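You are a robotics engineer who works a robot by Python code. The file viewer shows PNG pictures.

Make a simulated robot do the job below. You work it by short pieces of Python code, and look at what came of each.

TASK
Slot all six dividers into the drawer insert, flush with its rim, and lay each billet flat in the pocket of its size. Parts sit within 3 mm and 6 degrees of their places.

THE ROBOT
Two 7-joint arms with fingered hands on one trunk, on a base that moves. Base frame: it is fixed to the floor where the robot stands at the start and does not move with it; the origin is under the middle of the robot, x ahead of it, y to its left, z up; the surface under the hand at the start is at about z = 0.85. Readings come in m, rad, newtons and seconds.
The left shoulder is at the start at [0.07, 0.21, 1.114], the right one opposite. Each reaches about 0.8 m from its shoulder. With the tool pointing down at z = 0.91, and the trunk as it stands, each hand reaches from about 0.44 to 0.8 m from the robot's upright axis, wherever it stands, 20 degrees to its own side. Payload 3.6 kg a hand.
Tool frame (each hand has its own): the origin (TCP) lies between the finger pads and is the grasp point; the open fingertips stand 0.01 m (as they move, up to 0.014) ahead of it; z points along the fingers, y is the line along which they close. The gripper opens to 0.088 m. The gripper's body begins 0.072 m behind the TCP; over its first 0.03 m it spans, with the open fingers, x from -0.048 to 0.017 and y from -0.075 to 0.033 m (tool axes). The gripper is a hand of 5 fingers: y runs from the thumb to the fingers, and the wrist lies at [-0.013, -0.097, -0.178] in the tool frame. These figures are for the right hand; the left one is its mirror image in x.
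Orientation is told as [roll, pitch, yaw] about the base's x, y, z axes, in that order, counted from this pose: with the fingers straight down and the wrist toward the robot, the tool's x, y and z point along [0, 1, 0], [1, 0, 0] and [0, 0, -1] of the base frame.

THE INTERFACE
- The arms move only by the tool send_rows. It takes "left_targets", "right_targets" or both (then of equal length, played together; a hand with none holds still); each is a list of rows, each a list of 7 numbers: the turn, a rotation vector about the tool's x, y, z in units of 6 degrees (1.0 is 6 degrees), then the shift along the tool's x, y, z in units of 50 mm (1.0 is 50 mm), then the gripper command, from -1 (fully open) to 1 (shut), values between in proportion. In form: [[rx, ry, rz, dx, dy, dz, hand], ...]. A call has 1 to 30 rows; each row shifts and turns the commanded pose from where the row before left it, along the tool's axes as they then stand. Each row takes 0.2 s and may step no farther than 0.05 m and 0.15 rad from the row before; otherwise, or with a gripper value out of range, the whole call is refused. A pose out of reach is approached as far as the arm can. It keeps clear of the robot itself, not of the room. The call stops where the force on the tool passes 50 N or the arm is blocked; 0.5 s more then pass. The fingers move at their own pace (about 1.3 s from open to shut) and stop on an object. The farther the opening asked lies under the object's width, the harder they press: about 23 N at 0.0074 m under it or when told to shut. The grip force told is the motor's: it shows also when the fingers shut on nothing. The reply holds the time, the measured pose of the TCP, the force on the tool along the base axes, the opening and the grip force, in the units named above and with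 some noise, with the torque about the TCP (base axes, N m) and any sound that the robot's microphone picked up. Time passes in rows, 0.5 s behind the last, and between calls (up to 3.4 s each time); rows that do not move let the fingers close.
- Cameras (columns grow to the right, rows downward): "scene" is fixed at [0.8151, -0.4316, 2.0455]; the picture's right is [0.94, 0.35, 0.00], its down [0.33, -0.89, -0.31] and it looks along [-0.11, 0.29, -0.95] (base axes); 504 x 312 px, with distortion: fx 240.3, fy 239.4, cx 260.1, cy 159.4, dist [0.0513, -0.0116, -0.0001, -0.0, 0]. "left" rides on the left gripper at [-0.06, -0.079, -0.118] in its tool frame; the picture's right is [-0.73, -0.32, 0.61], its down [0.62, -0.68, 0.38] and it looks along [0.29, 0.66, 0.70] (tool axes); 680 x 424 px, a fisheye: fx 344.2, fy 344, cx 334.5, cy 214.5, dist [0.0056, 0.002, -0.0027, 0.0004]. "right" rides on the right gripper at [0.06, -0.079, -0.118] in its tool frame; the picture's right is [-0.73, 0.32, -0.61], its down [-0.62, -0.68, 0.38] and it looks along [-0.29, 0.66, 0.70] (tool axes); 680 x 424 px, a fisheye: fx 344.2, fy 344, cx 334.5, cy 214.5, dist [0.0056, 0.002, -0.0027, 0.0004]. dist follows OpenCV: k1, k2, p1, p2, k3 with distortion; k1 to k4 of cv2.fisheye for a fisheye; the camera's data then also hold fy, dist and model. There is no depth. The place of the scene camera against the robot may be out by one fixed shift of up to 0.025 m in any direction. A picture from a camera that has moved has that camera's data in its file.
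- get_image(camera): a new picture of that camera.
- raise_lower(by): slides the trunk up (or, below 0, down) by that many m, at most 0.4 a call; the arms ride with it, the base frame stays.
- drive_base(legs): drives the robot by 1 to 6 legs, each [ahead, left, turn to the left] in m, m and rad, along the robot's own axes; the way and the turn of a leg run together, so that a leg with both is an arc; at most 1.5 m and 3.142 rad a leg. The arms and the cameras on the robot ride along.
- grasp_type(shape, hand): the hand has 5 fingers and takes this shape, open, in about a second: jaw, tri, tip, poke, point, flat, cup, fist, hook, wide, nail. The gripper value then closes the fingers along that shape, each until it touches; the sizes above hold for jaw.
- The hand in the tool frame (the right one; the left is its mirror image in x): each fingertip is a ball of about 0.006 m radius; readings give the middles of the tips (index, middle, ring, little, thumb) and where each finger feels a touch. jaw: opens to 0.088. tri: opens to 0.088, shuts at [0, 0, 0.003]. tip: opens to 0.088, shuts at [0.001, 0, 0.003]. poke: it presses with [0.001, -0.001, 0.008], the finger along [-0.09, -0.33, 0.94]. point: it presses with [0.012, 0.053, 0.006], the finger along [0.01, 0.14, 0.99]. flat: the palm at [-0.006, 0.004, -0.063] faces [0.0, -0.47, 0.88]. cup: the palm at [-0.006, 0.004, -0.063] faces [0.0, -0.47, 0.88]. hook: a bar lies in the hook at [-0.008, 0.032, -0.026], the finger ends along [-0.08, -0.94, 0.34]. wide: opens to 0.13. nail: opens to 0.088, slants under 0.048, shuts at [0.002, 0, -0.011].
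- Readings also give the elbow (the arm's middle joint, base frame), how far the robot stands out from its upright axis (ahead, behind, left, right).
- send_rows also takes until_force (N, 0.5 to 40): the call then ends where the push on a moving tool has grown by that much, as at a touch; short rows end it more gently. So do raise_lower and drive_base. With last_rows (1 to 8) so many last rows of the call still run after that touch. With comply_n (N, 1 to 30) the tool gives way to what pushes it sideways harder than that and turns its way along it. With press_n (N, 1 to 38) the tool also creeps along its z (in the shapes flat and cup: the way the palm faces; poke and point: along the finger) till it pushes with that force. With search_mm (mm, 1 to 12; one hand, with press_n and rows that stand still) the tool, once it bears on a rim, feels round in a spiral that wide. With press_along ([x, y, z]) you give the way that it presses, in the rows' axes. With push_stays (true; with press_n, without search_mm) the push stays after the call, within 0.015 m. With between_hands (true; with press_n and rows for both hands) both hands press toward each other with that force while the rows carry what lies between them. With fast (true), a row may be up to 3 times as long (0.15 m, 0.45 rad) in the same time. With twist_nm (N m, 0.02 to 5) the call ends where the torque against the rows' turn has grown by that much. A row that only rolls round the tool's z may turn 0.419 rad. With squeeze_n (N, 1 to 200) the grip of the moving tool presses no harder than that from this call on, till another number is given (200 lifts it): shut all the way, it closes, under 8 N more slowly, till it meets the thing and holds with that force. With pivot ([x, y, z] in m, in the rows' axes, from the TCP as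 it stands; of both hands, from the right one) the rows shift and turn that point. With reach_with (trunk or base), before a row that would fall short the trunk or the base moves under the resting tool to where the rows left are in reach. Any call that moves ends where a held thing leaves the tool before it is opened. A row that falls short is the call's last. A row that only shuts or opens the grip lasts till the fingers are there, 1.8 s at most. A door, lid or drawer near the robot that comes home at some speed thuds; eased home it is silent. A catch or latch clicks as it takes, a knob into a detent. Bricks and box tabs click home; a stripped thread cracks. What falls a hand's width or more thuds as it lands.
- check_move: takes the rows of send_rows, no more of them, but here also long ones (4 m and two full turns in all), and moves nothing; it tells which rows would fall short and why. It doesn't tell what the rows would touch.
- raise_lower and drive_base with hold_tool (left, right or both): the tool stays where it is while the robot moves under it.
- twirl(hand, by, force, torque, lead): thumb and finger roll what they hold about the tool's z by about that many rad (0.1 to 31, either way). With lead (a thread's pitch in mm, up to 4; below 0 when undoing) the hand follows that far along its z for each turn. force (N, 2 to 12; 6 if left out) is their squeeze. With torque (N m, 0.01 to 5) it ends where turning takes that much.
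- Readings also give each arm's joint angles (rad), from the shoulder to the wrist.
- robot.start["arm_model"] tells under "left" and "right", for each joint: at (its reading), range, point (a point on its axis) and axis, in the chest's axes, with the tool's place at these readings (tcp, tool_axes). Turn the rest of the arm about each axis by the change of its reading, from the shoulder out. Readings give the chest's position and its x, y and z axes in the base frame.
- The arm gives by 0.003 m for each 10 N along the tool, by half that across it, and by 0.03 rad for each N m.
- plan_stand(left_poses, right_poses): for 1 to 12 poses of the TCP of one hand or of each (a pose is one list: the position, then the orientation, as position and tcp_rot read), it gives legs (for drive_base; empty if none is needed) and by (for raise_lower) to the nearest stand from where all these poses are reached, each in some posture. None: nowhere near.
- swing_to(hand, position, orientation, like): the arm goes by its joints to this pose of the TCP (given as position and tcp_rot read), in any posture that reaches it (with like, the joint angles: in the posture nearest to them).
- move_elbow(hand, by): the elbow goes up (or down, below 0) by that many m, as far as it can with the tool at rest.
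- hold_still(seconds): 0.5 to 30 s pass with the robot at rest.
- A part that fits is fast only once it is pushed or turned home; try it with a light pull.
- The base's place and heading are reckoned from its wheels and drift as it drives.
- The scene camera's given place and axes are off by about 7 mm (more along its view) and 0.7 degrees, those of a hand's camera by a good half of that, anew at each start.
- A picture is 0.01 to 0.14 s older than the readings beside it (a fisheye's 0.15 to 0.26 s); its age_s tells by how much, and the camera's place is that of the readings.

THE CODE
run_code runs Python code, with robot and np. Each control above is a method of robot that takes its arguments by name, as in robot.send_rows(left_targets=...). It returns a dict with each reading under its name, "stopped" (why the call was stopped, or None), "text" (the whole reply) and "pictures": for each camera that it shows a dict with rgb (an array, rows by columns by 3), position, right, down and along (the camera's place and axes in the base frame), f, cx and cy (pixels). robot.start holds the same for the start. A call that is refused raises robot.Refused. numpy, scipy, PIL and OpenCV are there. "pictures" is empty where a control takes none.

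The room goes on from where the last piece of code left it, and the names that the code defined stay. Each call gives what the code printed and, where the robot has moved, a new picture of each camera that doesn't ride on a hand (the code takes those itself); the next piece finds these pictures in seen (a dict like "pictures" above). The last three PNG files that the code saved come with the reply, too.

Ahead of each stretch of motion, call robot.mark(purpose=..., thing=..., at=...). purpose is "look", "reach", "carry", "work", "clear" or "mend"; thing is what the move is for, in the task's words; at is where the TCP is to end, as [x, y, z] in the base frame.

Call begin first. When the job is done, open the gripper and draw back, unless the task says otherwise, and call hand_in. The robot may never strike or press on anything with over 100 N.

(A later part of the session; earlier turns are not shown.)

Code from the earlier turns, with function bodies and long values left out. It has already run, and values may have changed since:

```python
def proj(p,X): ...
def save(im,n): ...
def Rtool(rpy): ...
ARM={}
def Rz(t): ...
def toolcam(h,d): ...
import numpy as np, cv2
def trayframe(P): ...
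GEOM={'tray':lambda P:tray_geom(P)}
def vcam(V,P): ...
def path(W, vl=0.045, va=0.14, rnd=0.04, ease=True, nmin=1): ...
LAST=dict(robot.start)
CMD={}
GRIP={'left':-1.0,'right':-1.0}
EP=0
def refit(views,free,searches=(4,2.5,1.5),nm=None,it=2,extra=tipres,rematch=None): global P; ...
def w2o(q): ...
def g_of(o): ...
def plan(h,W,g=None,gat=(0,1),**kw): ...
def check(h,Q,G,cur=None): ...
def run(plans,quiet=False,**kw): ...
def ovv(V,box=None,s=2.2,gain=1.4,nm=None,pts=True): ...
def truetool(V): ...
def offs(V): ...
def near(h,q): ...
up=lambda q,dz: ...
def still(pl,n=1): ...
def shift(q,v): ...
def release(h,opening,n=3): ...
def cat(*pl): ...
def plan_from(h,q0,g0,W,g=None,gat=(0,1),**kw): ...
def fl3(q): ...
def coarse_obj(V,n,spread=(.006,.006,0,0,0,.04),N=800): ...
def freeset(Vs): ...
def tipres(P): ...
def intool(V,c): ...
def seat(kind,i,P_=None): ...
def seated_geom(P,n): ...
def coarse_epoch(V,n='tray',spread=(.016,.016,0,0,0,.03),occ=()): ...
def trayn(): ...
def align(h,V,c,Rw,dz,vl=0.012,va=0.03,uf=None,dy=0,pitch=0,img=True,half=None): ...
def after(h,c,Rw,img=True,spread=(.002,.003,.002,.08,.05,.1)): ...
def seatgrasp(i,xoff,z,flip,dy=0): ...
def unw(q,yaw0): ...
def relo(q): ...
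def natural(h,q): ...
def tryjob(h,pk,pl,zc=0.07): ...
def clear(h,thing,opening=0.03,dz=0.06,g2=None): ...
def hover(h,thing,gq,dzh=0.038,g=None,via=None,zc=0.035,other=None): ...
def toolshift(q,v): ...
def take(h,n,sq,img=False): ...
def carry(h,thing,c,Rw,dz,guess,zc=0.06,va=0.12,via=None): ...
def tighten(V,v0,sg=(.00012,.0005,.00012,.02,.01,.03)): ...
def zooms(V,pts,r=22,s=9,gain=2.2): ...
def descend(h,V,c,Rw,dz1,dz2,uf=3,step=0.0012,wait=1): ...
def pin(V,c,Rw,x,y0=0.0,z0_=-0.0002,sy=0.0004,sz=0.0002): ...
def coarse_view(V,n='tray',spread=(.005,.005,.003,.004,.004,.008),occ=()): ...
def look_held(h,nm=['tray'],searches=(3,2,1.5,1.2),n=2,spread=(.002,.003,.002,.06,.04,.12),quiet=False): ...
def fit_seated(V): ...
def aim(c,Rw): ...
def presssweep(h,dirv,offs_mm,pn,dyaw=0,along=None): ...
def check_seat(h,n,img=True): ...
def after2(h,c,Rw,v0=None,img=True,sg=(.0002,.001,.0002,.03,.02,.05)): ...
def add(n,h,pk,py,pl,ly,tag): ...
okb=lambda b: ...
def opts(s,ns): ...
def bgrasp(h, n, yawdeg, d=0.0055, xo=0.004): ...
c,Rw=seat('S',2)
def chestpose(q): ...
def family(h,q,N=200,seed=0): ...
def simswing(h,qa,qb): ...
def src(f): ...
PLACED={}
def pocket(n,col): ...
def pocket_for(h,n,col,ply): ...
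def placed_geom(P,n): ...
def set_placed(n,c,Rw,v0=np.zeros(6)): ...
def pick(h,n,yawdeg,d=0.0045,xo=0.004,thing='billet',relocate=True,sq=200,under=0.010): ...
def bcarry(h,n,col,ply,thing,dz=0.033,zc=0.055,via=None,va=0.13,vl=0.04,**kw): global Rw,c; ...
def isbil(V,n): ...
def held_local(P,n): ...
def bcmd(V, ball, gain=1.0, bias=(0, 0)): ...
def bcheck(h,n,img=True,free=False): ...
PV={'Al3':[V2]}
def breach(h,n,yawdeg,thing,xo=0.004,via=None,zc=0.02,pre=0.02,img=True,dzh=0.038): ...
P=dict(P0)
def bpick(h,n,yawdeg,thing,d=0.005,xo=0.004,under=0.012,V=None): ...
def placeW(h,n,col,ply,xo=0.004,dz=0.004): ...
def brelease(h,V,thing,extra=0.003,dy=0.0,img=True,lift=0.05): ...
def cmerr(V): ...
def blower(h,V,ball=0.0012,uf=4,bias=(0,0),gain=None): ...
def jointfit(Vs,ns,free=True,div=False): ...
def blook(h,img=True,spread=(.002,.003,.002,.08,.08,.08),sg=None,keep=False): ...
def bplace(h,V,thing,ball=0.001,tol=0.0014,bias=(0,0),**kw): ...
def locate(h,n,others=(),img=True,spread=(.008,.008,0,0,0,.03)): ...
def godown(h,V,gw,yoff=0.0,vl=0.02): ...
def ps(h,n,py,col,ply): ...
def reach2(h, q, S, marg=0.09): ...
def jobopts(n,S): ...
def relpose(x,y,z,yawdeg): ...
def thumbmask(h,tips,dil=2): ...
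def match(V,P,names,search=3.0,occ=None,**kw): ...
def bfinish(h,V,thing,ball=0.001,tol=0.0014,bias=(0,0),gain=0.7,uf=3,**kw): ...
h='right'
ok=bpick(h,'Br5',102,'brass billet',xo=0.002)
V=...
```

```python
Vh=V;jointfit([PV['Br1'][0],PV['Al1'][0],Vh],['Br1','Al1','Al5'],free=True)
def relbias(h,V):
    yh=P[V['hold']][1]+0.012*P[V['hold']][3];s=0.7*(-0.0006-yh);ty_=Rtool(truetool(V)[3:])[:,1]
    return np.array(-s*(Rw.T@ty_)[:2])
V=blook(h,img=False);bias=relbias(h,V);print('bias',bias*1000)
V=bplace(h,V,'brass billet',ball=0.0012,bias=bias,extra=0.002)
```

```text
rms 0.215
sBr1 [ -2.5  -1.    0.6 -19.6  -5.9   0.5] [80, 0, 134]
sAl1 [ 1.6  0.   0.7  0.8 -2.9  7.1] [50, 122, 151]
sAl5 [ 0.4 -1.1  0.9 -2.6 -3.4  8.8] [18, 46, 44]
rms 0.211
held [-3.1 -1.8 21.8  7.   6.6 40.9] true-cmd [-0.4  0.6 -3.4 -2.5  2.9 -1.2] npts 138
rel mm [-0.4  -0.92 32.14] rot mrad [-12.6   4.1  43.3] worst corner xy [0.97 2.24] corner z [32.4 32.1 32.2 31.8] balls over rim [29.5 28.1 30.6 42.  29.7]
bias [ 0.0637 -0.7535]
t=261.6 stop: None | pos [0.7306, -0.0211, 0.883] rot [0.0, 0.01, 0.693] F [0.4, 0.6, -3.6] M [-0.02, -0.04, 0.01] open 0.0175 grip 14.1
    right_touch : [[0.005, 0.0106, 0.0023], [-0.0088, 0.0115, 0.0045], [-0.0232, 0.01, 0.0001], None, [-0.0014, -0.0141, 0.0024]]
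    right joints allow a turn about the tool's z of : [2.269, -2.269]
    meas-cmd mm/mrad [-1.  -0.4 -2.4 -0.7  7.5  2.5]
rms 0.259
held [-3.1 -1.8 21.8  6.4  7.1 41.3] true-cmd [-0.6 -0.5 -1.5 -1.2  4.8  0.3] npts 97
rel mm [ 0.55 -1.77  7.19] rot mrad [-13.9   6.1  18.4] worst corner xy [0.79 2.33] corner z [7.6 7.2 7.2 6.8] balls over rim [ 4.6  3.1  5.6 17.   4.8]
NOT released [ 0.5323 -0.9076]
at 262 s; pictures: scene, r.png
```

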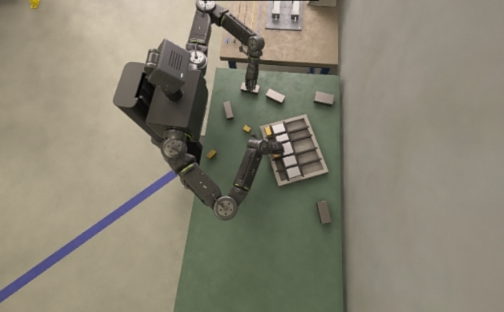

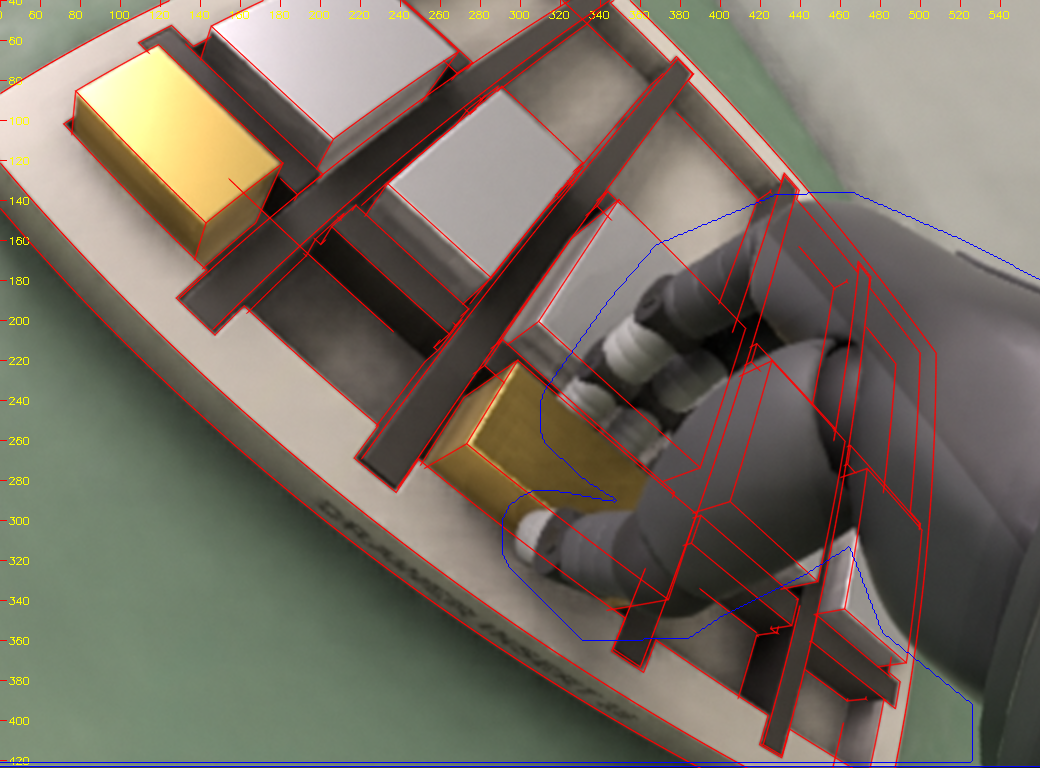

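```python
V=bfinish(h,V,'brass billet',ball=0.0008,bias=bias,extra=0.002,gain=0.8)
```

```text
t=262.6 stop: None | pos [0.7297, -0.0206, 0.8819] rot [0.0, 0.008, 0.676] F [0.8, -0.6, -1.5] M [0.03, -0.08, -0.04] open 0.0175 grip 14.0
    right_touch : [[0.005, 0.0111, 0.0028], [-0.0083, 0.0112, 0.0037], [-0.0227, 0.0099, 0.0013], None, [-0.0009, -0.0137, 0.0015]]
    right joints allow a turn about the tool's z of : [2.269, -2.269]
    meas-cmd mm/mrad [-2.2 -0.7 -1.3 -0.7  5.5  0.2]
rms 0.282
held [-3.1 -1.8 21.8  5.   7.2 43.1] true-cmd [-1.3 -0.7 -1.6 -1.7  5.2  2.1] npts 95
rel mm [-0.2  -1.72  4.87] rot mrad [-12.8   5.8   3.8] worst corner xy [0.25 1.83] corner z [5.2 4.9 4.9 4.5] balls over rim [ 2.2  0.7  3.2 14.7  2.5]
t=265.6 stop: None | pos [0.7305, -0.0192, 0.93] rot [0.0, 0.008, 0.676] F [0.2, 0.3, -0.8] M [-0.03, -0.04, 0.01] open 0.0266 grip 0.0
    right joints allow a turn about the tool's z of : [2.094, -2.094]
    meas-cmd mm/mrad [-1.4  0.7 -3.2 -0.7  5.5  0.2]
rms 0.25
rms 0.223
sBr5 [ -0.   -1.7   0.   -0.3  -0.  -10.5] npts 78 tips [[0.006, 0.019, 0.0037], [-0.0089, 0.0194, 0.0032], [-0.0226, 0.0201, 0.0003], [-0.0362, 0.0222, -0.01], [0.0, -0.0201, 0.0022]]
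at 266 s; pictures: scene, r.png, l.png
```

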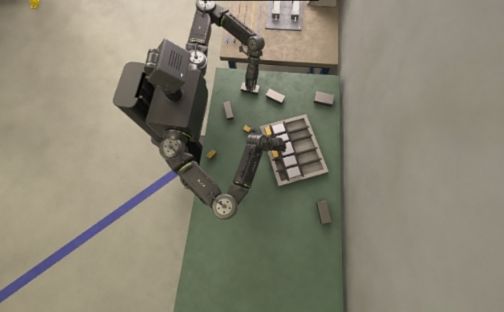

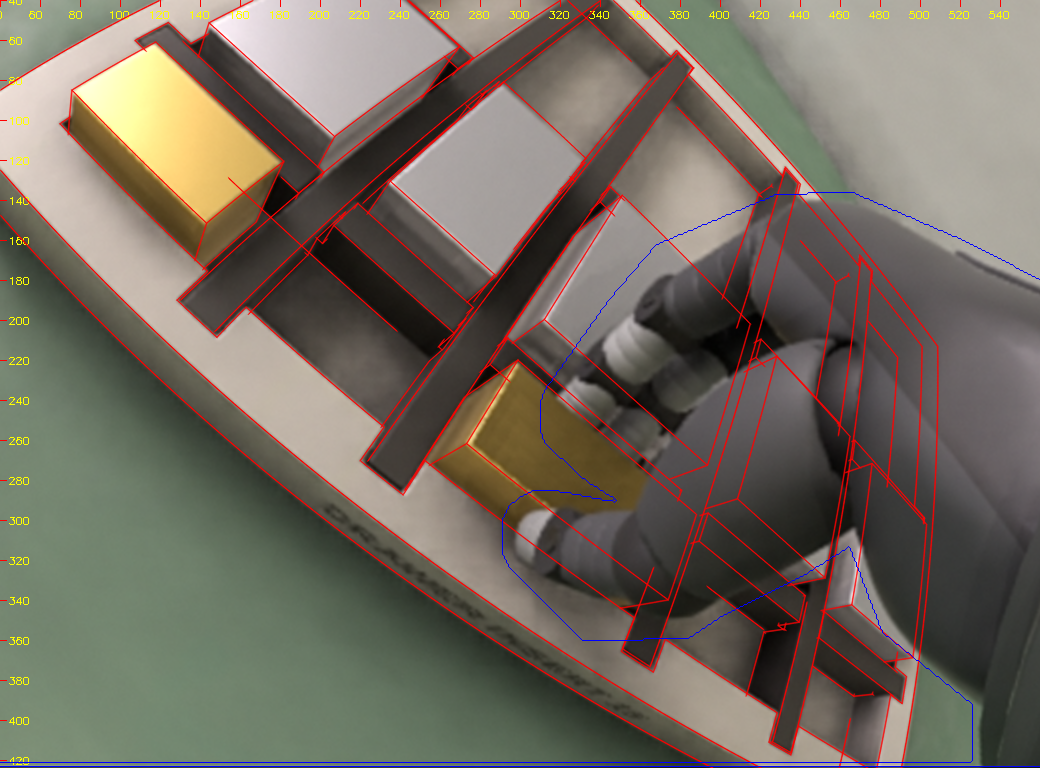

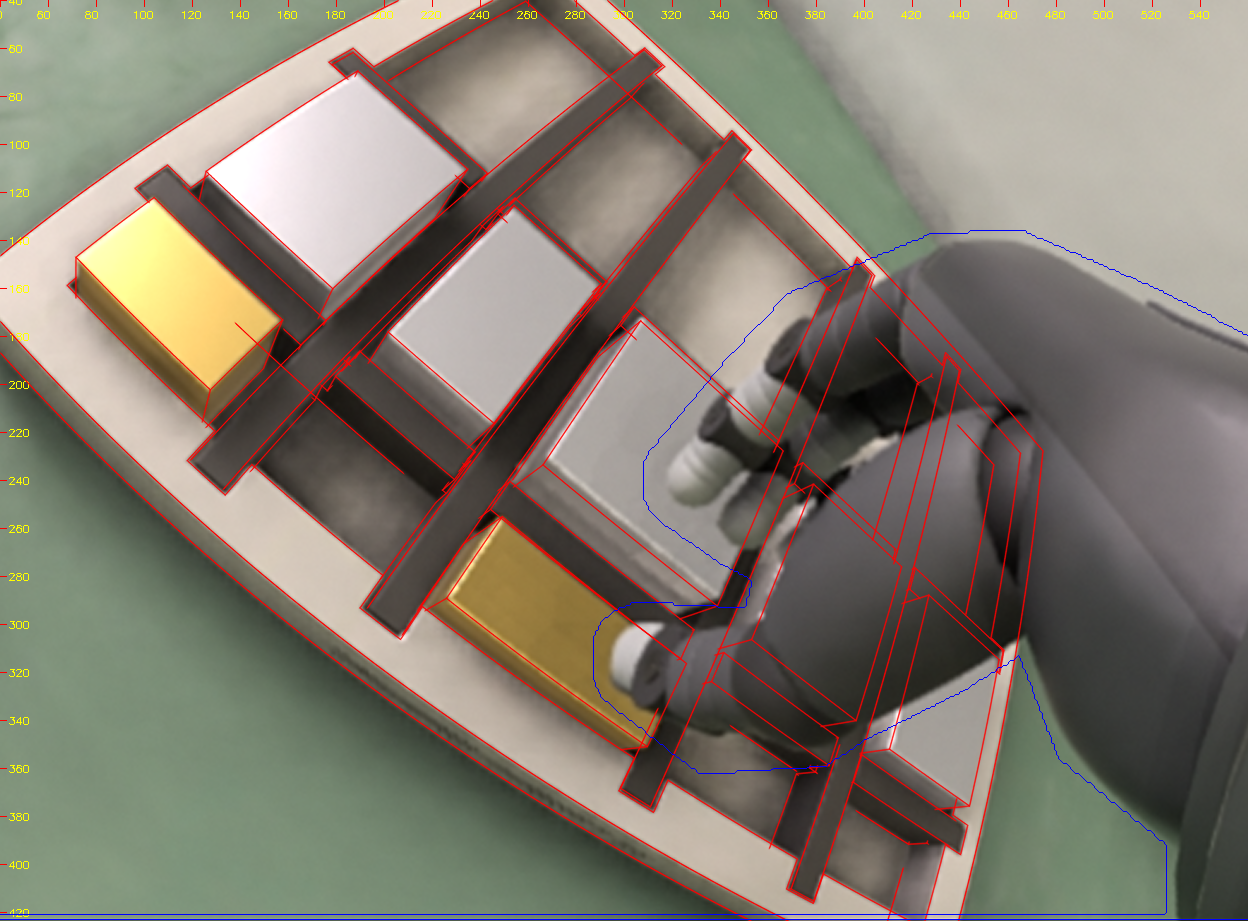

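```python
Vc=bcheck(h,'Al3',img=False)
jointfit([Vc],['Al3','Br5','Al5','Br1'],free=False)
save(ovv(Vc,(210,150,400,360),4.5,1.5,pts=False),'l.png')
print(PLACED['Al3'][1].T@trayframe(P)[1])
```

```text
rms 0.236
rms 0.219
sAl3 [ 4.  -1.   0.  -0.7  1.4  8.3] npts 101 tips [[0.006, 0.019, 0.0037], [-0.0089, 0.0194, 0.0032], [-0.0226, 0.0201, 0.0003], [-0.0362, 0.0222, -0.01], [0.0, -0.0201, 0.0022]]
rms 0.212
sAl3 [ 4.  -1.   0.1 -0.8  1.3  8.5] [101]
sBr5 [ -0.1  -1.7   0.   -0.3  -0.1 -10.3] [78]
sAl5 [ 0.8 -1.   0.1 -0.  -0.3  5.7] [75]
sBr1 [-2.8 -0.5  0.1  0.1  0.   3.8] [122]
[[-0.  1.  0.]
 [-1.  0.  0.]
 [ 0.  0.  1.]]
at 266 s; pictures: l.png
```

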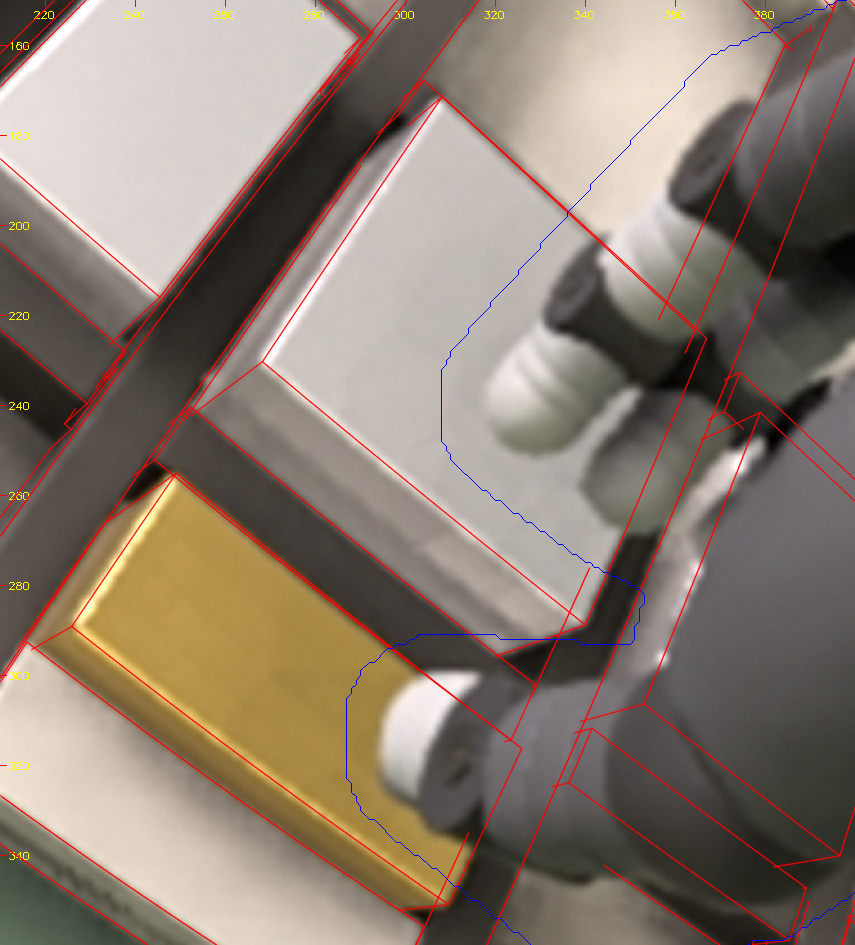

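```python
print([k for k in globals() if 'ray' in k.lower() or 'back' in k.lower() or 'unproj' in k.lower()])
from scipy.optimize import least_squares
def onplane(h,uv,x):
    q=toolcam(h,P['cam_'+h]);s=least_squares(lambda p:proj(q,np.array([[x,p[0],p[1]]]))[0]-uv,[0.02,-0.01]);return (s.x*1000).round(1)
for nm_,uv,xs in [('tip',(330,238.5),[.005,.006]),('DIP',(339,213),[.011,.013,.015]),('PIP',(367,187),[.013,.015,.018]),('thumb IP',(312,320),[.007,.009,.011])]:
    print(nm_,[onplane('right',uv,x) for x in xs])
b=np.clip(cv2.resize(Vc['p']['rgb'][150:360,280:430],None,fx=5,fy=5,interpolation=cv2.INTER_CUBIC)*1.6,0,255).astype(np.uint8)
q=toolcam('right',P['cam_right']);tp=np.array(Vc['tips'])
for t_ in tp[[0,1,4]]:
    u=proj(q,t_[None])[0];r_=0.006/np.linalg.norm(t_-q['position'])*344;cv2.circle(b,tuple(((u-[280,150]+0.5)*5).astype(int).tolist()),int(r_*5),(255,0,0),1)
save(b,'r.png')
```

```text
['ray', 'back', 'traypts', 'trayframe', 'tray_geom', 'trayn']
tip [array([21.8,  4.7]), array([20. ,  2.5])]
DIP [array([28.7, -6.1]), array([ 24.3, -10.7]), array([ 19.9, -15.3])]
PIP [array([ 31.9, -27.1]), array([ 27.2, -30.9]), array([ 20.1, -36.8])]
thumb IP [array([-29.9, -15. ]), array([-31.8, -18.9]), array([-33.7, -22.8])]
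at 266 s; pictures: r.png
```

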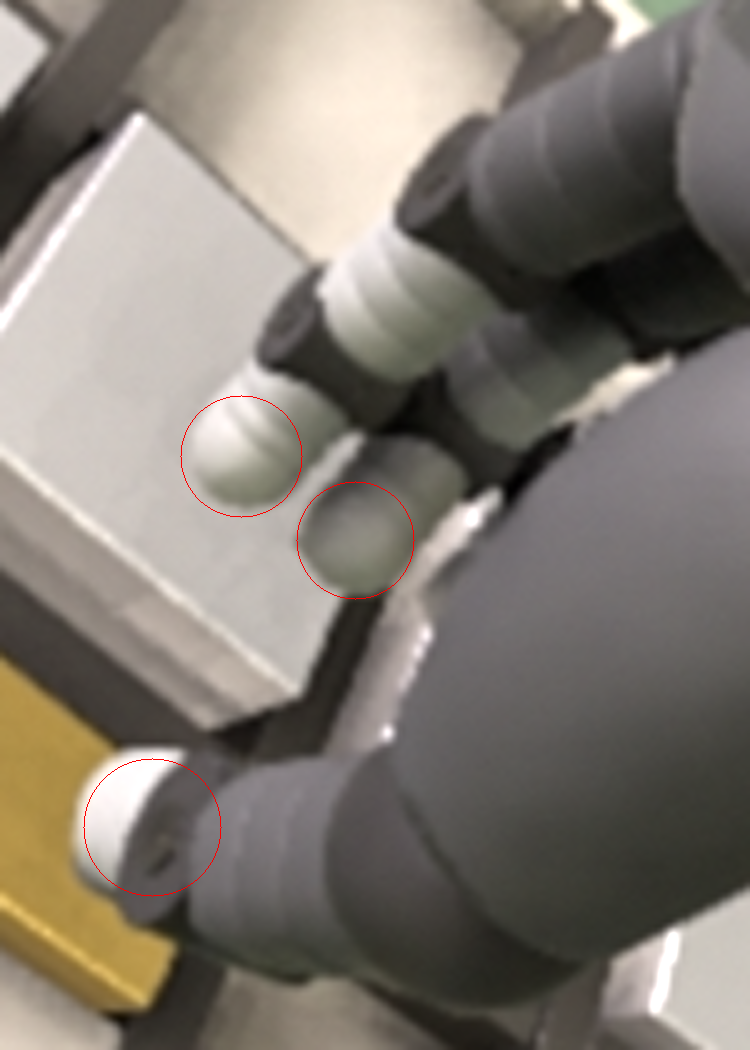

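```python
def tlook(h,n,img=True):
    V=bcheck(h,n,img=img);tt=truetool(V);tips=np.array(V['tips'])@Rtool(tt[3:]).T+tt[:3];V['ball']=tips[:,2]-0.006-P['z0'][0]-P['traydim'][3]
    c_,_=PLACED[n];Rt=trayframe(P)[1];V['tp']=(tips-c_)@Rt;V['tc']=Rt.T@(tt[:3]-c_);V['off']=Rt.T@PLACED[n][1]@P['s'+n][:3]
    print('billet a,b',(V['off'][:2]*1000).round(1),'tcp',(V['tc']*1000).round(1),'yaw',np.degrees(tt[5]).round(1),'tips a,b',(V['tp'][:,:2]*1000).round(1).tolist(),'balls',(V['ball']*1000).round(1),'true-cmd',(offs(V)*1000).round(1));return V
def trayq(n,a,b,z,yawdeg):
    c_,_=PLACED[n];return np.r_[c_+trayframe(P)[1]@[a,b,z],0,0,P['tray'][2]+np.radians(yawdeg-37)]
h='right'
tg=near(h,w2o(trayq('Al3',-0.003,0.0055,0.025+0.022,37)))
robot.mark(purpose='mend',thing='aluminium billet',at=fl3(up(tg,-0.021)))
mid=tg.copy();mid[2]=CMD[h][2]-0.005
r=run({h:still(plan(h,[mid,tg],g_of(0.068),(0,0.6),vl=0.025,rnd=0.02))})
V=tlook(h,'Al3')
```

```text
t=267.2 stop: None | pos [0.781, 0.0158, 0.8992] rot [-0.003, 0.003, 0.63] F [-0.6, 0.2, -1.1] M [-0.01, -0.02, 0.0] open 0.068 grip 0.1
    right joints allow a turn about the tool's z of : [1.92, -1.92]
    meas-cmd mm/mrad [-1.5 -1.1 -2.8 -3.   3.  -1. ]
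rms 0.387
rms 0.35
sAl3 [ 3.9 -0.7  0.2  1.  -3.1  8.2] npts 120 tips [[0.0052, 0.0398, 0.0039], [-0.009, 0.0396, 0.003], [-0.0227, 0.0397, 0.0002], [-0.0364, 0.0414, -0.012], [0.0002, -0.0404, 0.0016]]
billet a,b [0.7 3.9] tcp [-2.9  4.1 45.4] yaw 36.9 tips a,b [[-7.9, 43.9], [6.3, 43.7], [20.0, 43.8], [33.6, 45.5], [-3.2, -36.3]] balls [19.2 20.2 23.  35.3 22.2] true-cmd [-1.  -0.9 -1.6 -4.4  7.5 -3.2]
at 267 s; pictures: scene, l.png
```

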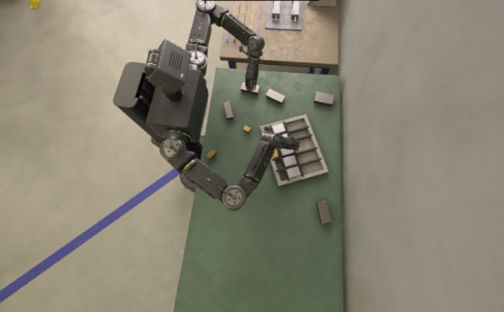

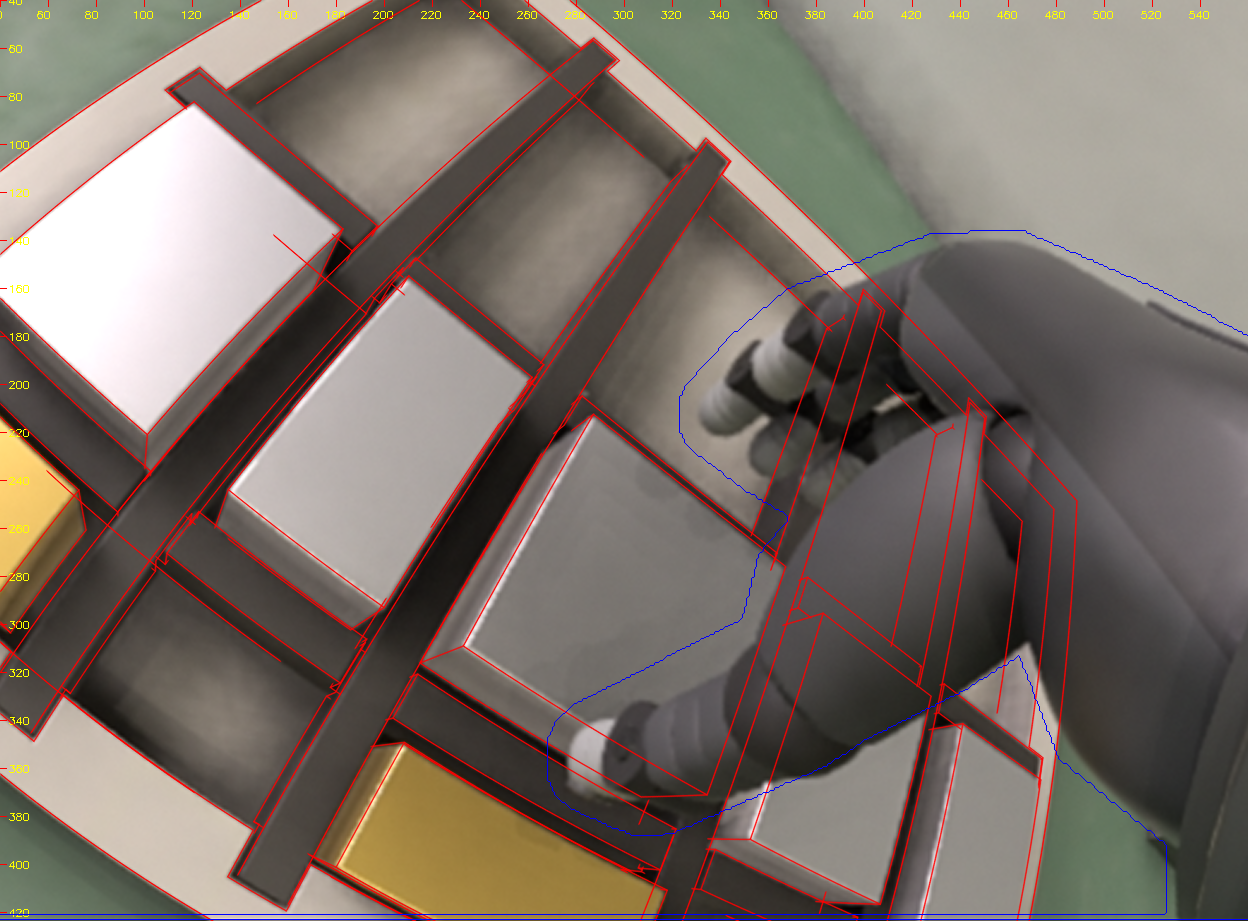

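```python
jointfit([V],['Al3','Al5','Al1','Br5','Al2'],free=False,div=True)
V=tlook(h,'Al3',img=False)
Rt=trayframe(P)[1];Ro=Rz(-P['ep%d'%EP][2])@Rt
tg=shift(CMD[h],Ro@[0,0.0008,0.001-V['ball'].min()])
r=run({h:still(plan(h,[tg],vl=0.005))},until_force=3)
V=tlook(h,'Al3',img=False)
```

```text
rms 0.18
sAl3 [ 3.7 -0.7  0.3  1.4 -2.6  8. ] [127]
sAl5 [ 0.5 -1.1  0.3 -0.2  0.5  7.2] [151]
sAl1 [ 1.3 -0.   0.2 -0.3 -0.   7.6] [215]
sBr5 [ -0.2  -2.1   0.2   0.3  -0.3 -13.1] [96]
sAl2 [  0.4  -0.2   0.2   2.5  -0.7 -13.1] [85]
sL1 [  0.9  -0.1  -1.4 -13.5  -0.3  -0.7] [315]
sL2 [ 0.1 -0.1  0.4 -7.7  1.5 -0.9] [144]
sSC [ 0.2 -0.4  0.3  5.4  0.5  0.6] [162]
sSB [-0.2 -0.4 -1.1 -4.4  1.1 -2.1] [195]
sSD [-0.3 -0.5 -0.1  0.4  0.6  0.2] [21]
sSA [-0.1  0.5 -0.4 -1.5 -0.1 -0.1] [9]
rms 0.189
rms 0.178
sAl3 [ 3.8 -0.7  0.2  1.5 -3.4  8.4] npts 127 tips [[0.0052, 0.0398, 0.0039], [-0.009, 0.0396, 0.003], [-0.0227, 0.0397, 0.0002], [-0.0364, 0.0414, -0.012], [0.0002, -0.0404, 0.0016]]
billet a,b [0.7 3.8] tcp [-2.8  4.1 45.4] yaw 36.9 tips a,b [[-7.9, 43.8], [6.3, 43.6], [20.0, 43.7], [33.6, 45.4], [-3.2, -36.4]] balls [19.2 20.2 23.  35.3 22. ] true-cmd [-1.1 -1.  -1.6 -5.   6.3 -3.5]
t=268.9 stop: None | pos [0.7809, 0.0182, 0.8806] rot [-0.003, 0.006, 0.632] F [-0.4, -0.4, -0.1] M [-0.01, 0.0, -0.01] open 0.068 grip 0.1
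    right joints allow a turn about the tool's z of : [1.92, -1.92]
    meas-cmd mm/mrad [-2.3  0.9 -3.2 -3.   6.   1. ]
rms 0.24
rms 0.227
sAl3 [ 3.7 -0.7  0.2  1.1 -2.1  8.5] npts 97 tips [[0.0052, 0.0398, 0.0039], [-0.009, 0.0396, 0.003], [-0.0227, 0.0397, 0.0002], [-0.0364, 0.0414, -0.012], [0.0002, -0.0404, 0.0016]]
billet a,b [0.7 3.7] tcp [-3.7  5.1 26.4] yaw 36.9 tips a,b [[-8.7, 44.9], [5.5, 44.6], [19.2, 44.7], [32.8, 46.4], [-4.0, -35.3]] balls [ 0.3  1.2  4.1 16.4  3. ] true-cmd [-1.4 -0.2 -2.4 -5.3  5.2 -3. ]
at 269 s; pictures: scene
```

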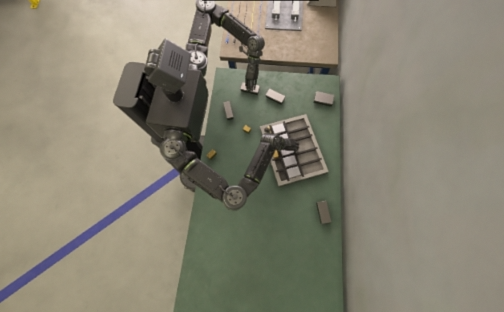

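```python
tg=shift(CMD[h],Ro@[0,-0.0058,0.0005])
robot.mark(purpose='mend',thing='aluminium billet',at=fl3(tg))
Q=np.linspace(CMD[h],tg,5)[1:];Q=np.vstack([Q,Q[-1:]])
r=run({h:(Q,np.full(len(Q),g_of(0.062)))},until_force=6)
P['sAl3'][0]=0.001
V=tlook(h,'Al3',img=True)
```

```text
t=270.6 stop: None | pos [0.7764, 0.0146, 0.8827] rot [-0.004, 0.005, 0.632] F [0.6, 0.1, -0.1] M [0.01, 0.0, 0.0] open 0.065 grip 0.0
    right joints allow a turn about the tool's z of : [1.92, -1.92]
    meas-cmd mm/mrad [-2.   0.6 -1.6 -4.   5.   1. ]
rms 0.248
rms 0.234
sAl3 [ 2.2 -0.7  0.1  1.5 -2.3  3.2] npts 95 tips [[0.0047, 0.0369, 0.004], [-0.0081, 0.037, 0.0027], [-0.0229, 0.036, 0.0], [-0.0364, 0.038, -0.0117], [0.0001, -0.0374, 0.0025]]
billet a,b [0.7 2.2] tcp [-3.2 -0.2 26.4] yaw 36.9 tips a,b [[-7.7, 36.7], [5.1, 36.8], [19.8, 35.7], [33.3, 37.8], [-3.4, -37.6]] balls [ 0.2  1.6  4.3 16.1  2.1] true-cmd [-0.6 -0.3 -2.9 -5.1  4.9 -3. ]
at 271 s; pictures: scene, l.png
```

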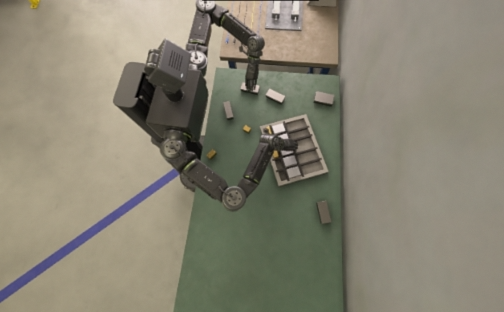

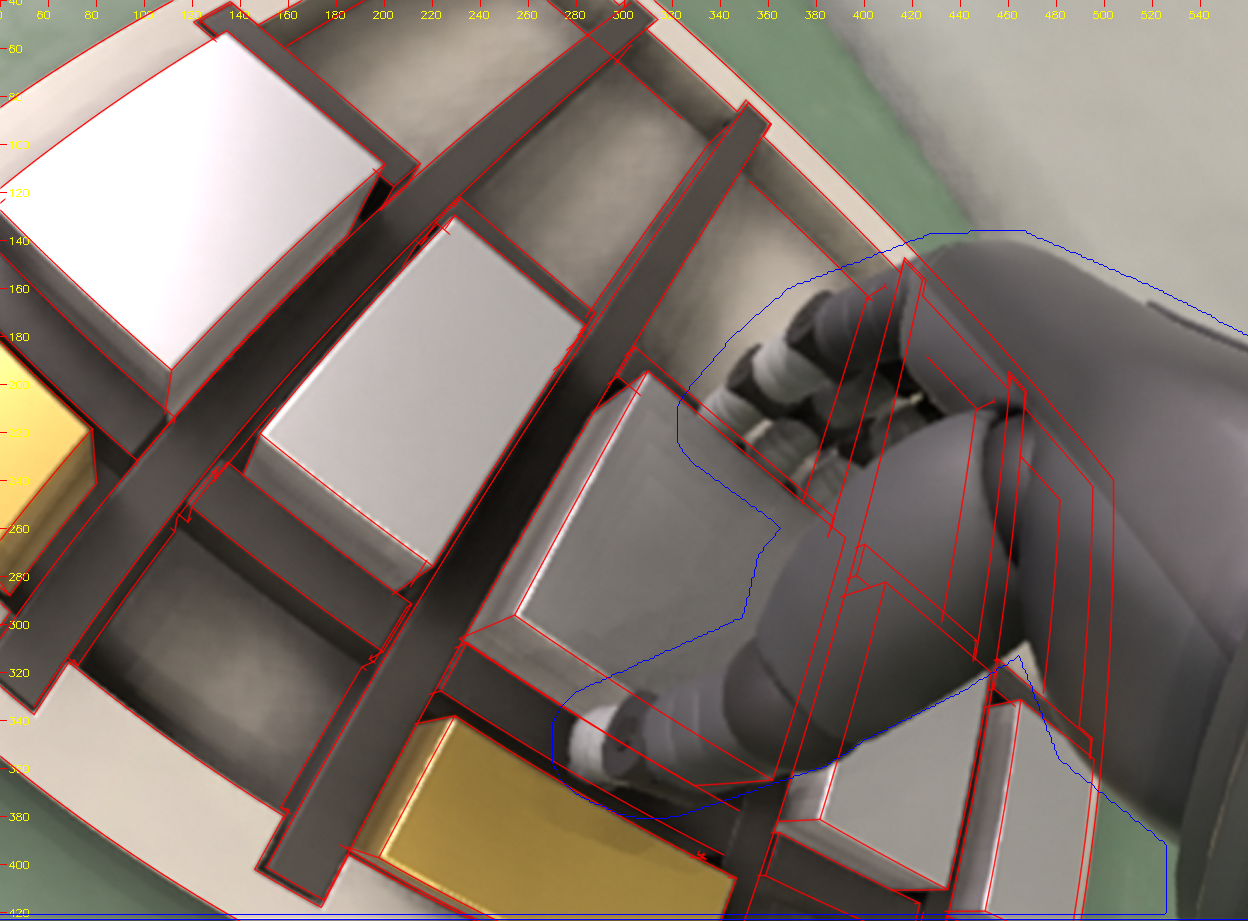

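```python
r=run({h:(np.array([CMD[h]]*2),np.full(2,g_of(0.0582)))})
P['sAl3'][0]=0.0005
V=tlook(h,'Al3',img=False)
if np.linalg.norm(V['off'][:2])<0.0015:
    q=CMD[h].copy();robot.mark(purpose='clear',thing='aluminium billet',at=fl3(up(q,0.045)))
    q1=shift(q,Ro@[0,0.0005,0.004])
    r=run({h:(np.array([q1,up(q1,0.009),up(q1,0.028),up(q1,0.041),up(q1,0.041)]),np.full(5,GRIP[h]))})
    V=tlook(h,'Al3');jointfit([V],['Al3','Br5'],free=False);PV['Al3']=[V]
```

```text
t=271.9 stop: None | pos [0.7765, 0.0146, 0.8827] rot [-0.004, 0.005, 0.632] F [0.3, -0.2, 0.6] M [-0.01, -0.02, 0.0] open 0.0579 grip 0.0
    left_mean force : [-0.08, -0.29, 0.03]
    right_mean force : [0.44, 0.23, -0.11]
    right_touch : [[0.0054, 0.0299, 0.0018], None, None, None, [0.0003, -0.0299, 0.0038]]
    right joints allow a turn about the tool's z of : [1.92, -1.92]
    meas-cmd mm/mrad [-1.9  0.6 -1.6 -4.   5.   1. ]
rms 0.265
rms 0.249
sAl3 [ 0.3 -0.7  0.2  1.8 -1.5 -3.7] npts 101 tips [[0.0059, 0.0348, 0.0025], [-0.0089, 0.0351, 0.0025], [-0.0231, 0.0347, -0.0002], [-0.0361, 0.0357, -0.0117], [0.0005, -0.0358, 0.0028]]
billet a,b [0.7 0.3] tcp [-3.1  0.1 26.4] yaw 36.9 tips a,b [[-8.9, 34.9], [5.9, 35.1], [20.1, 34.7], [33.0, 35.7], [-3.7, -35.8]] balls [ 1.7  1.8  4.5 16.1  1.8] true-cmd [-0.4 -0.2 -2.9 -5.1  4.9 -3.1]
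t=273.3 stop: None | pos [0.7787, 0.0145, 0.928] rot [-0.004, 0.005, 0.632] F [0.0, 0.2, 0.2] M [-0.01, 0.01, 0.0] open 0.0576 grip 0.0
    right joints allow a turn about the tool's z of : [1.745, -1.92]
    meas-cmd mm/mrad [-0.2  0.2 -1.3 -4.   5.   1. ]
rms 0.22
rms 0.205
sAl3 [ 0.4 -0.9  0.2  0.6 -1.6 -5. ] npts 139 tips [[0.005, 0.0344, 0.0033], [-0.0089, 0.0351, 0.0025], [-0.0231, 0.0347, -0.0002], [-0.036, 0.0368, -0.0108], [0.0005, -0.0358, 0.0028]]
billet a,b [0.9 0.4] tcp [-3.2  0.3 70.4] yaw 36.9 tips a,b [[-8.0, 34.7], [5.9, 35.3], [20.0, 34.9], [32.9, 37.0], [-3.7, -35.5]] balls [44.9 45.8 48.6 59.2 45.8] true-cmd [-0.6 -0.4 -3.9 -4.9  4.6 -3. ]
rms 0.198
sAl3 [ 0.4 -0.9  0.3  0.8 -1.  -5.1] [139]
sBr5 [ -0.1  -2.1   0.2   0.2  -0.9 -14. ] [91]
at 273 s; pictures: scene, l.png
```

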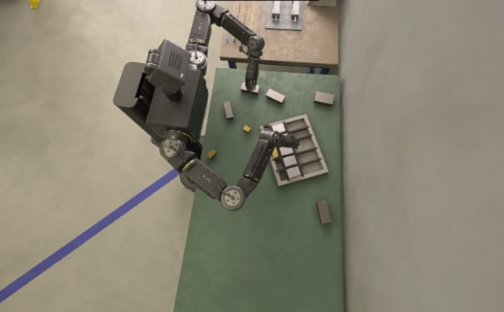

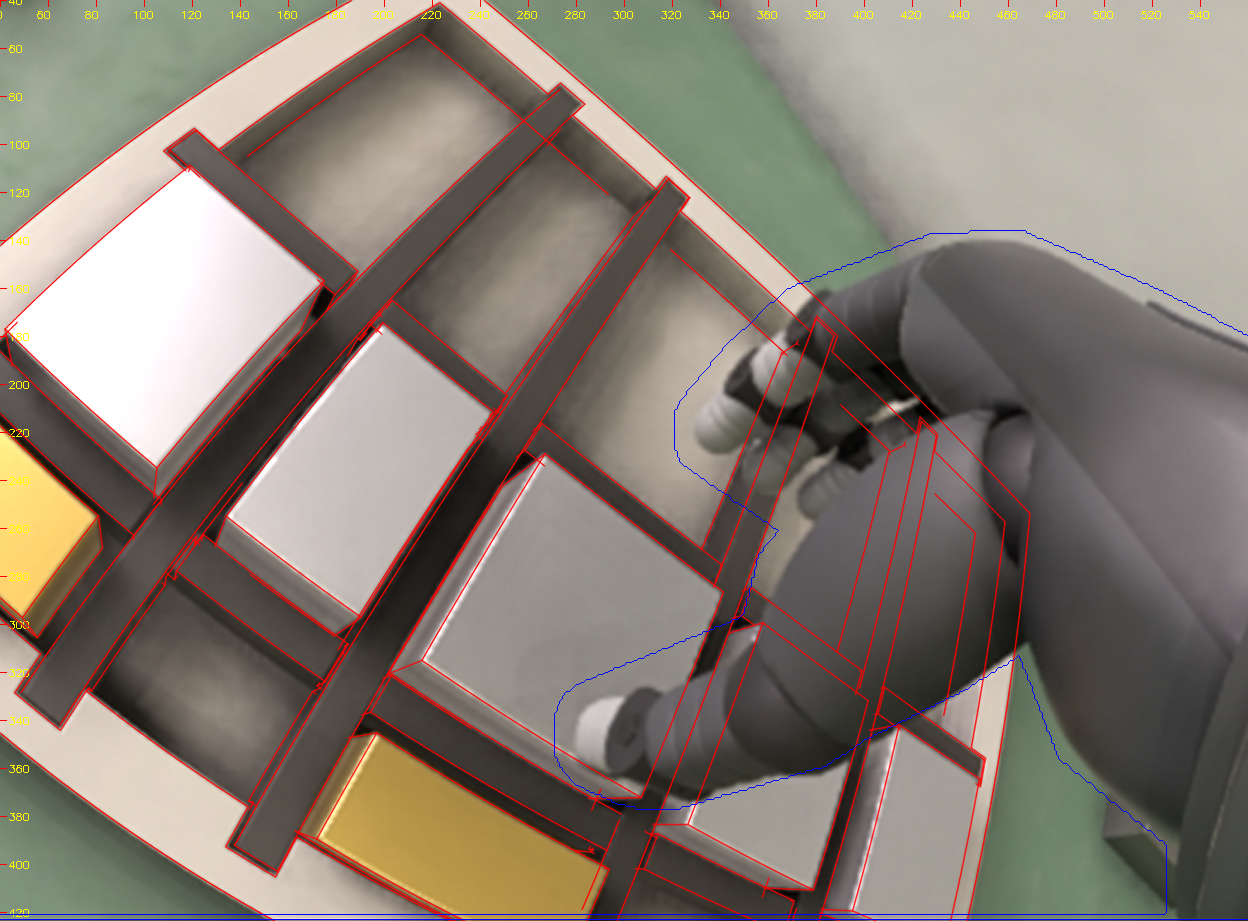

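```python
def tryseq(h,W,tag=''):
    Q=path([CMD[h]]+W,0.09,0.3,0.02,False);print(tag,len(Q),check(h,Q,np.zeros(len(Q)))[:330])
pk=natural('right',w2o(bgrasp('right','Br4',95)[0]));pl=w2o(placeW('right','Br4',4,-53));print(relo(pk),relo(pl))
tryseq('right',[up(pk,0.06),pk,up(pk,0.06),up(pl,0.05),pl],'Br4 -53')
tryseq('right',[up(pk,0.06),pk,up(pk,0.06),relpose(0.47,-0.3,0.93,20),up(pl,0.05),pl],'Br4 -53 via')
J,EL=family('right',pl);print(np.c_[J,EL][::max(1,len(J)//8)].round(2));print(ARM['right']['rng'].T.round(2))
```

```text
[np.float64(0.312), np.float64(-0.32), 81] [np.float64(0.531), np.float64(-0.192), -67]
Br4 -53 14 every row is in reach
Br4 -53 via 14 every row is in reach
[[ 2.02  0.39 -2.37  1.75  1.45 -1.39  2.44  0.34 -0.31  0.11]
 [ 2.02  0.39 -2.37  1.75 -1.69  1.39 -0.7   0.34 -0.31  0.11]
 [ 2.02  0.39 -2.37  1.75  1.45 -1.39  2.44  0.34 -0.31  0.11]
 [ 2.02  0.38 -2.37  1.75 -1.69  1.39 -0.7   0.34 -0.31  0.11]
 [ 2.03  0.38 -2.38  1.75 -1.68  1.38 -0.7   0.34 -0.3   0.11]
 [ 2.04  0.37 -2.4   1.75 -1.67  1.37 -0.69  0.34 -0.3   0.11]
 [ 2.07  0.33 -2.45  1.75 -1.63  1.31 -0.69  0.34 -0.29  0.12]
 [ 2.11  0.29 -2.51  1.75  1.56 -1.26  2.45  0.34 -0.28  0.13]
 [ 2.13  0.26 -2.55  1.75 -1.56  1.22 -0.69  0.34 -0.27  0.14]
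 [ 2.13  0.26 -2.55  1.75 -1.56  1.22 -0.69  0.33 -0.27  0.14]]
[[-1.15 -0.4  -2.57  0.03 -2.86 -1.41 -3.  ]
 [ 2.97  2.57  2.57  2.51  2.86  1.41  3.  ]]
at 273 s; pictures: scene
```

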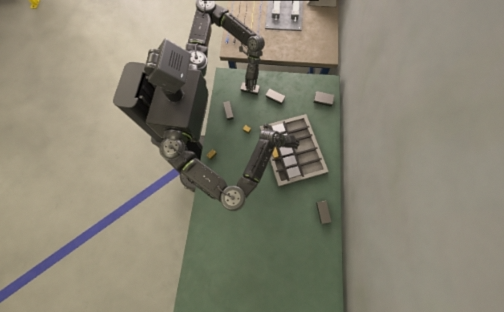

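```python
VR=breach('right','Br4',95,'brass billet',xo=0.002)
```

```text
11 every row is in reach
t=276.4 stop: None | pos [0.6284, -0.2996, 0.9104] rot [0.004, 0.008, 1.631] F [-0.1, 0.0, 0.3] M [-0.02, -0.01, -0.02] open 0.0643 grip 0.0
    right joints allow a turn about the tool's z of : [0.698, -0.349]
    meas-cmd mm/mrad [-1.8 -0.4 -1.2  4.   8.  -2.9]
rms 0.281
Br4 moved [1.2 0.5 2.9] [ 0.6339 -0.2902 -1.489   0.045   0.025 ] true-cmd [-0.8 -2.2  0.7 -0.3  7.4 -2.4] npts 141
npts 141 top in tool [-4.2  2.8 37.7]
at 276 s; pictures: scene, r.png
```

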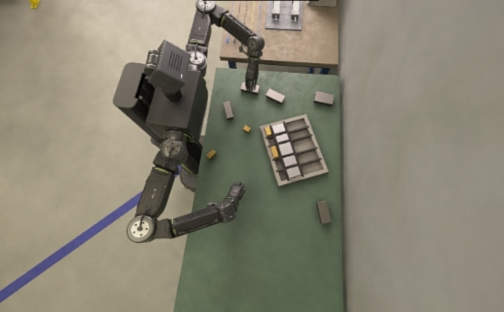

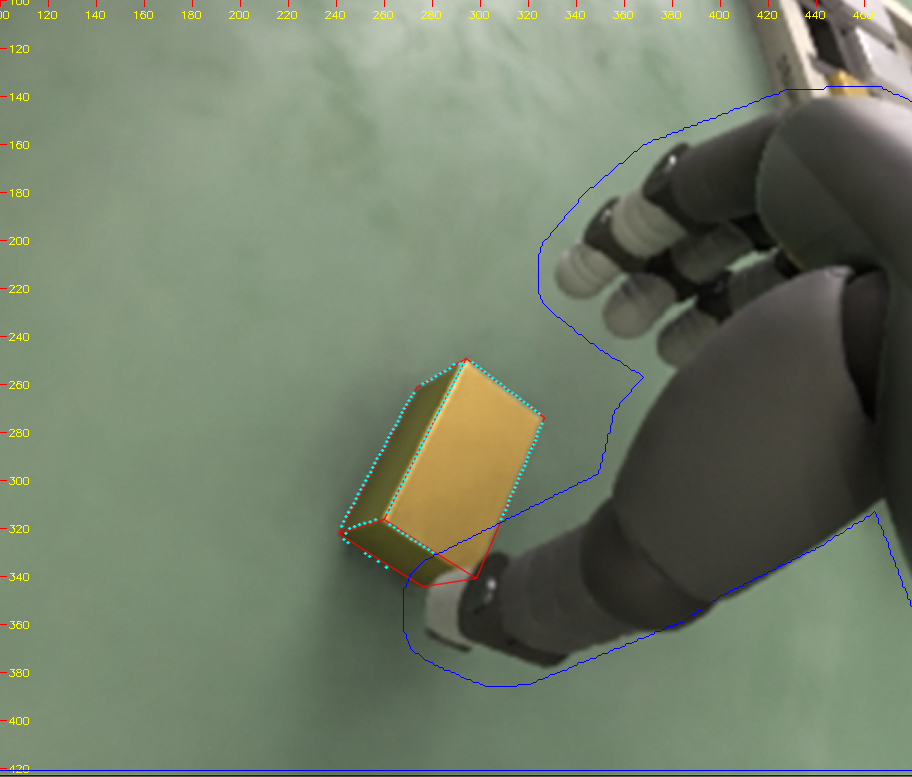

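```python
h='left';VL=locate(h,'St1',img=False,spread=(.004,.004,0,0,0,.02))
a=ovv(VL,(400,190,520,310),7,1.3,pts=True);b=np.clip(cv2.resize(VL['p']['rgb'][190:310,400:520],None,fx=7,fy=7,interpolation=cv2.INTER_CUBIC)*1.3,0,255).astype(np.uint8)
m=min(a.shape[0],b.shape[0]);save(np.hstack([a[:m],b[:m]]),'r.png')
```

```text
rms 0.19
St1 moved [-0.1  0.2 -1.3] [0.4683 0.2969 0.1211 0.1    0.045 ] true-cmd [ 2.4  0.8  1.9  2.3  7.4 -7.3] npts 169
at 276 s; pictures: r.png
```

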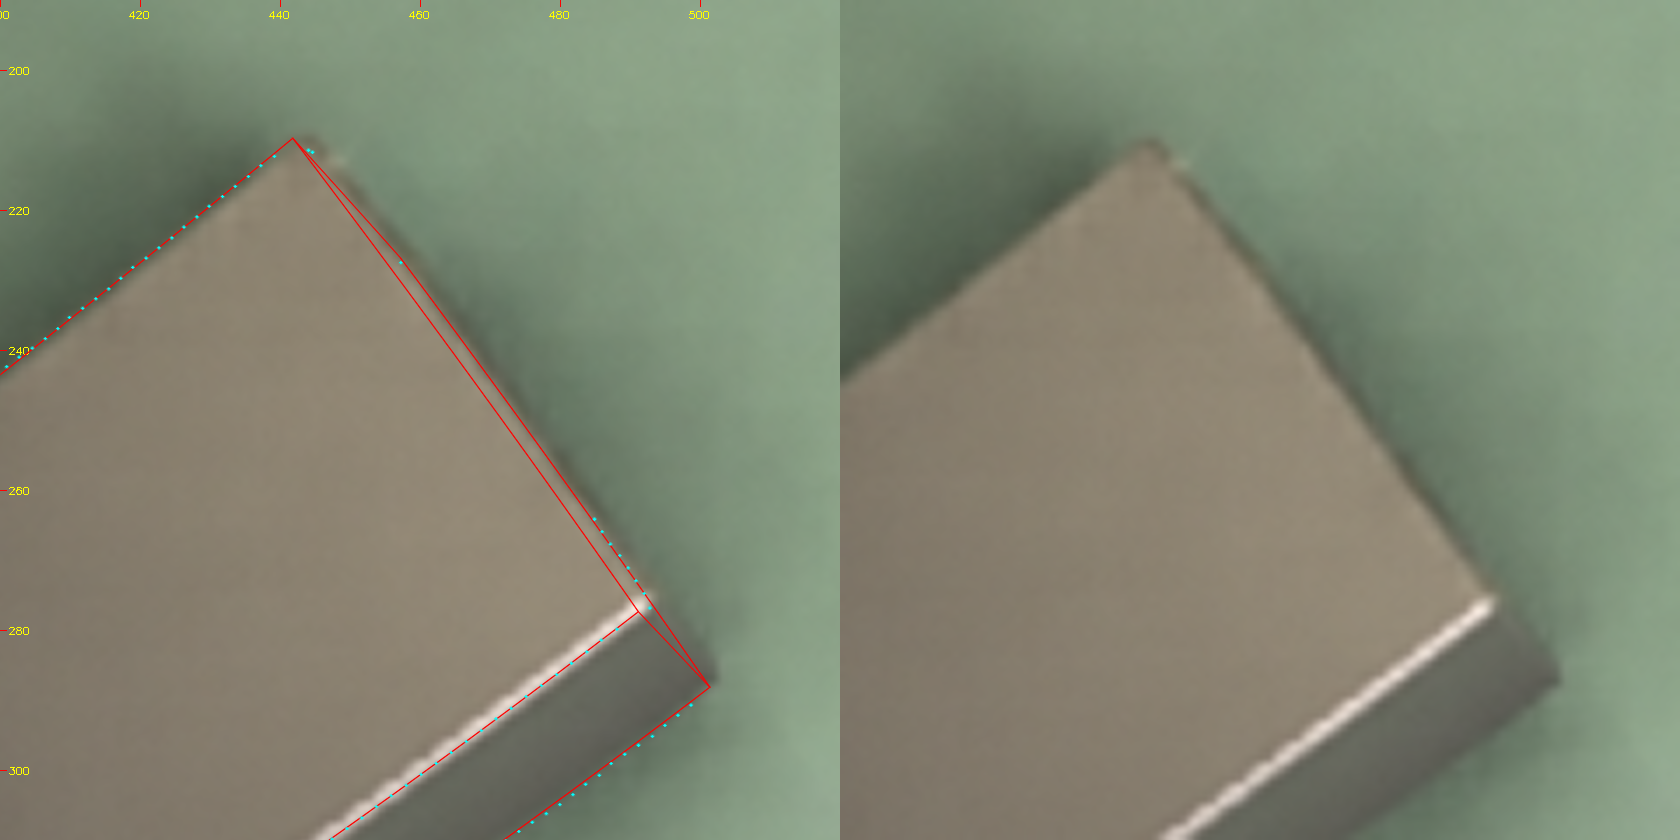

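```python
if 'match3' not in globals(): match3=match
def match(V,P,names,search=3.0,occ=None,**kw):
    if V['cam']=='scene': return match3(V,P,names,search,occ,**kw)
    g0=V.get('geom');geo=dict(g0 or GEOM);q=vcam(V,P)
    for n in names:
        if not isbil(V,n): continue
        E,bx=geo[n](P);E=E.copy();cb,Rb,db=bx[0];zz=(E.mean(1)-cb)@Rb[:,2]
        for i in np.where(zz<0.002)[0]:
            u=proj(q,np.array([E[i,0],E[i,1],E[i].mean(0),E[i].mean(0)+Rb[:,2]*db[2]]));t=(u[1]-u[0])/np.linalg.norm(u[1]-u[0]);d_=u[3]-u[2]
            if abs(t[0]*d_[1]-t[1]*d_[0])<8: E[i,1]=E[i,0]
        geo[n]=lambda P,E=E,bx=bx:(E,bx)
    V['geom']=geo
    try: match3(V,P,names,search,occ,**kw)
    finally:
        if g0 is None: del V['geom']
        else: V['geom']=g0
refit([VL],['St1',VL['id']],(5,4,3,2),extra=None);print(P['St1'],(intool(VL,np.r_[P['St1'][:2],P['z0'][0]+0.025])*1000).round(1))
save(ovv(VL,(300,190,520,390),4,1.3,pts=True),'r.png')
```

```text
rms 0.219
[0.4674 0.2967 0.1208 0.1    0.045 ] [-0.6  2.6 37.8]
at 276 s; pictures: r.png
```

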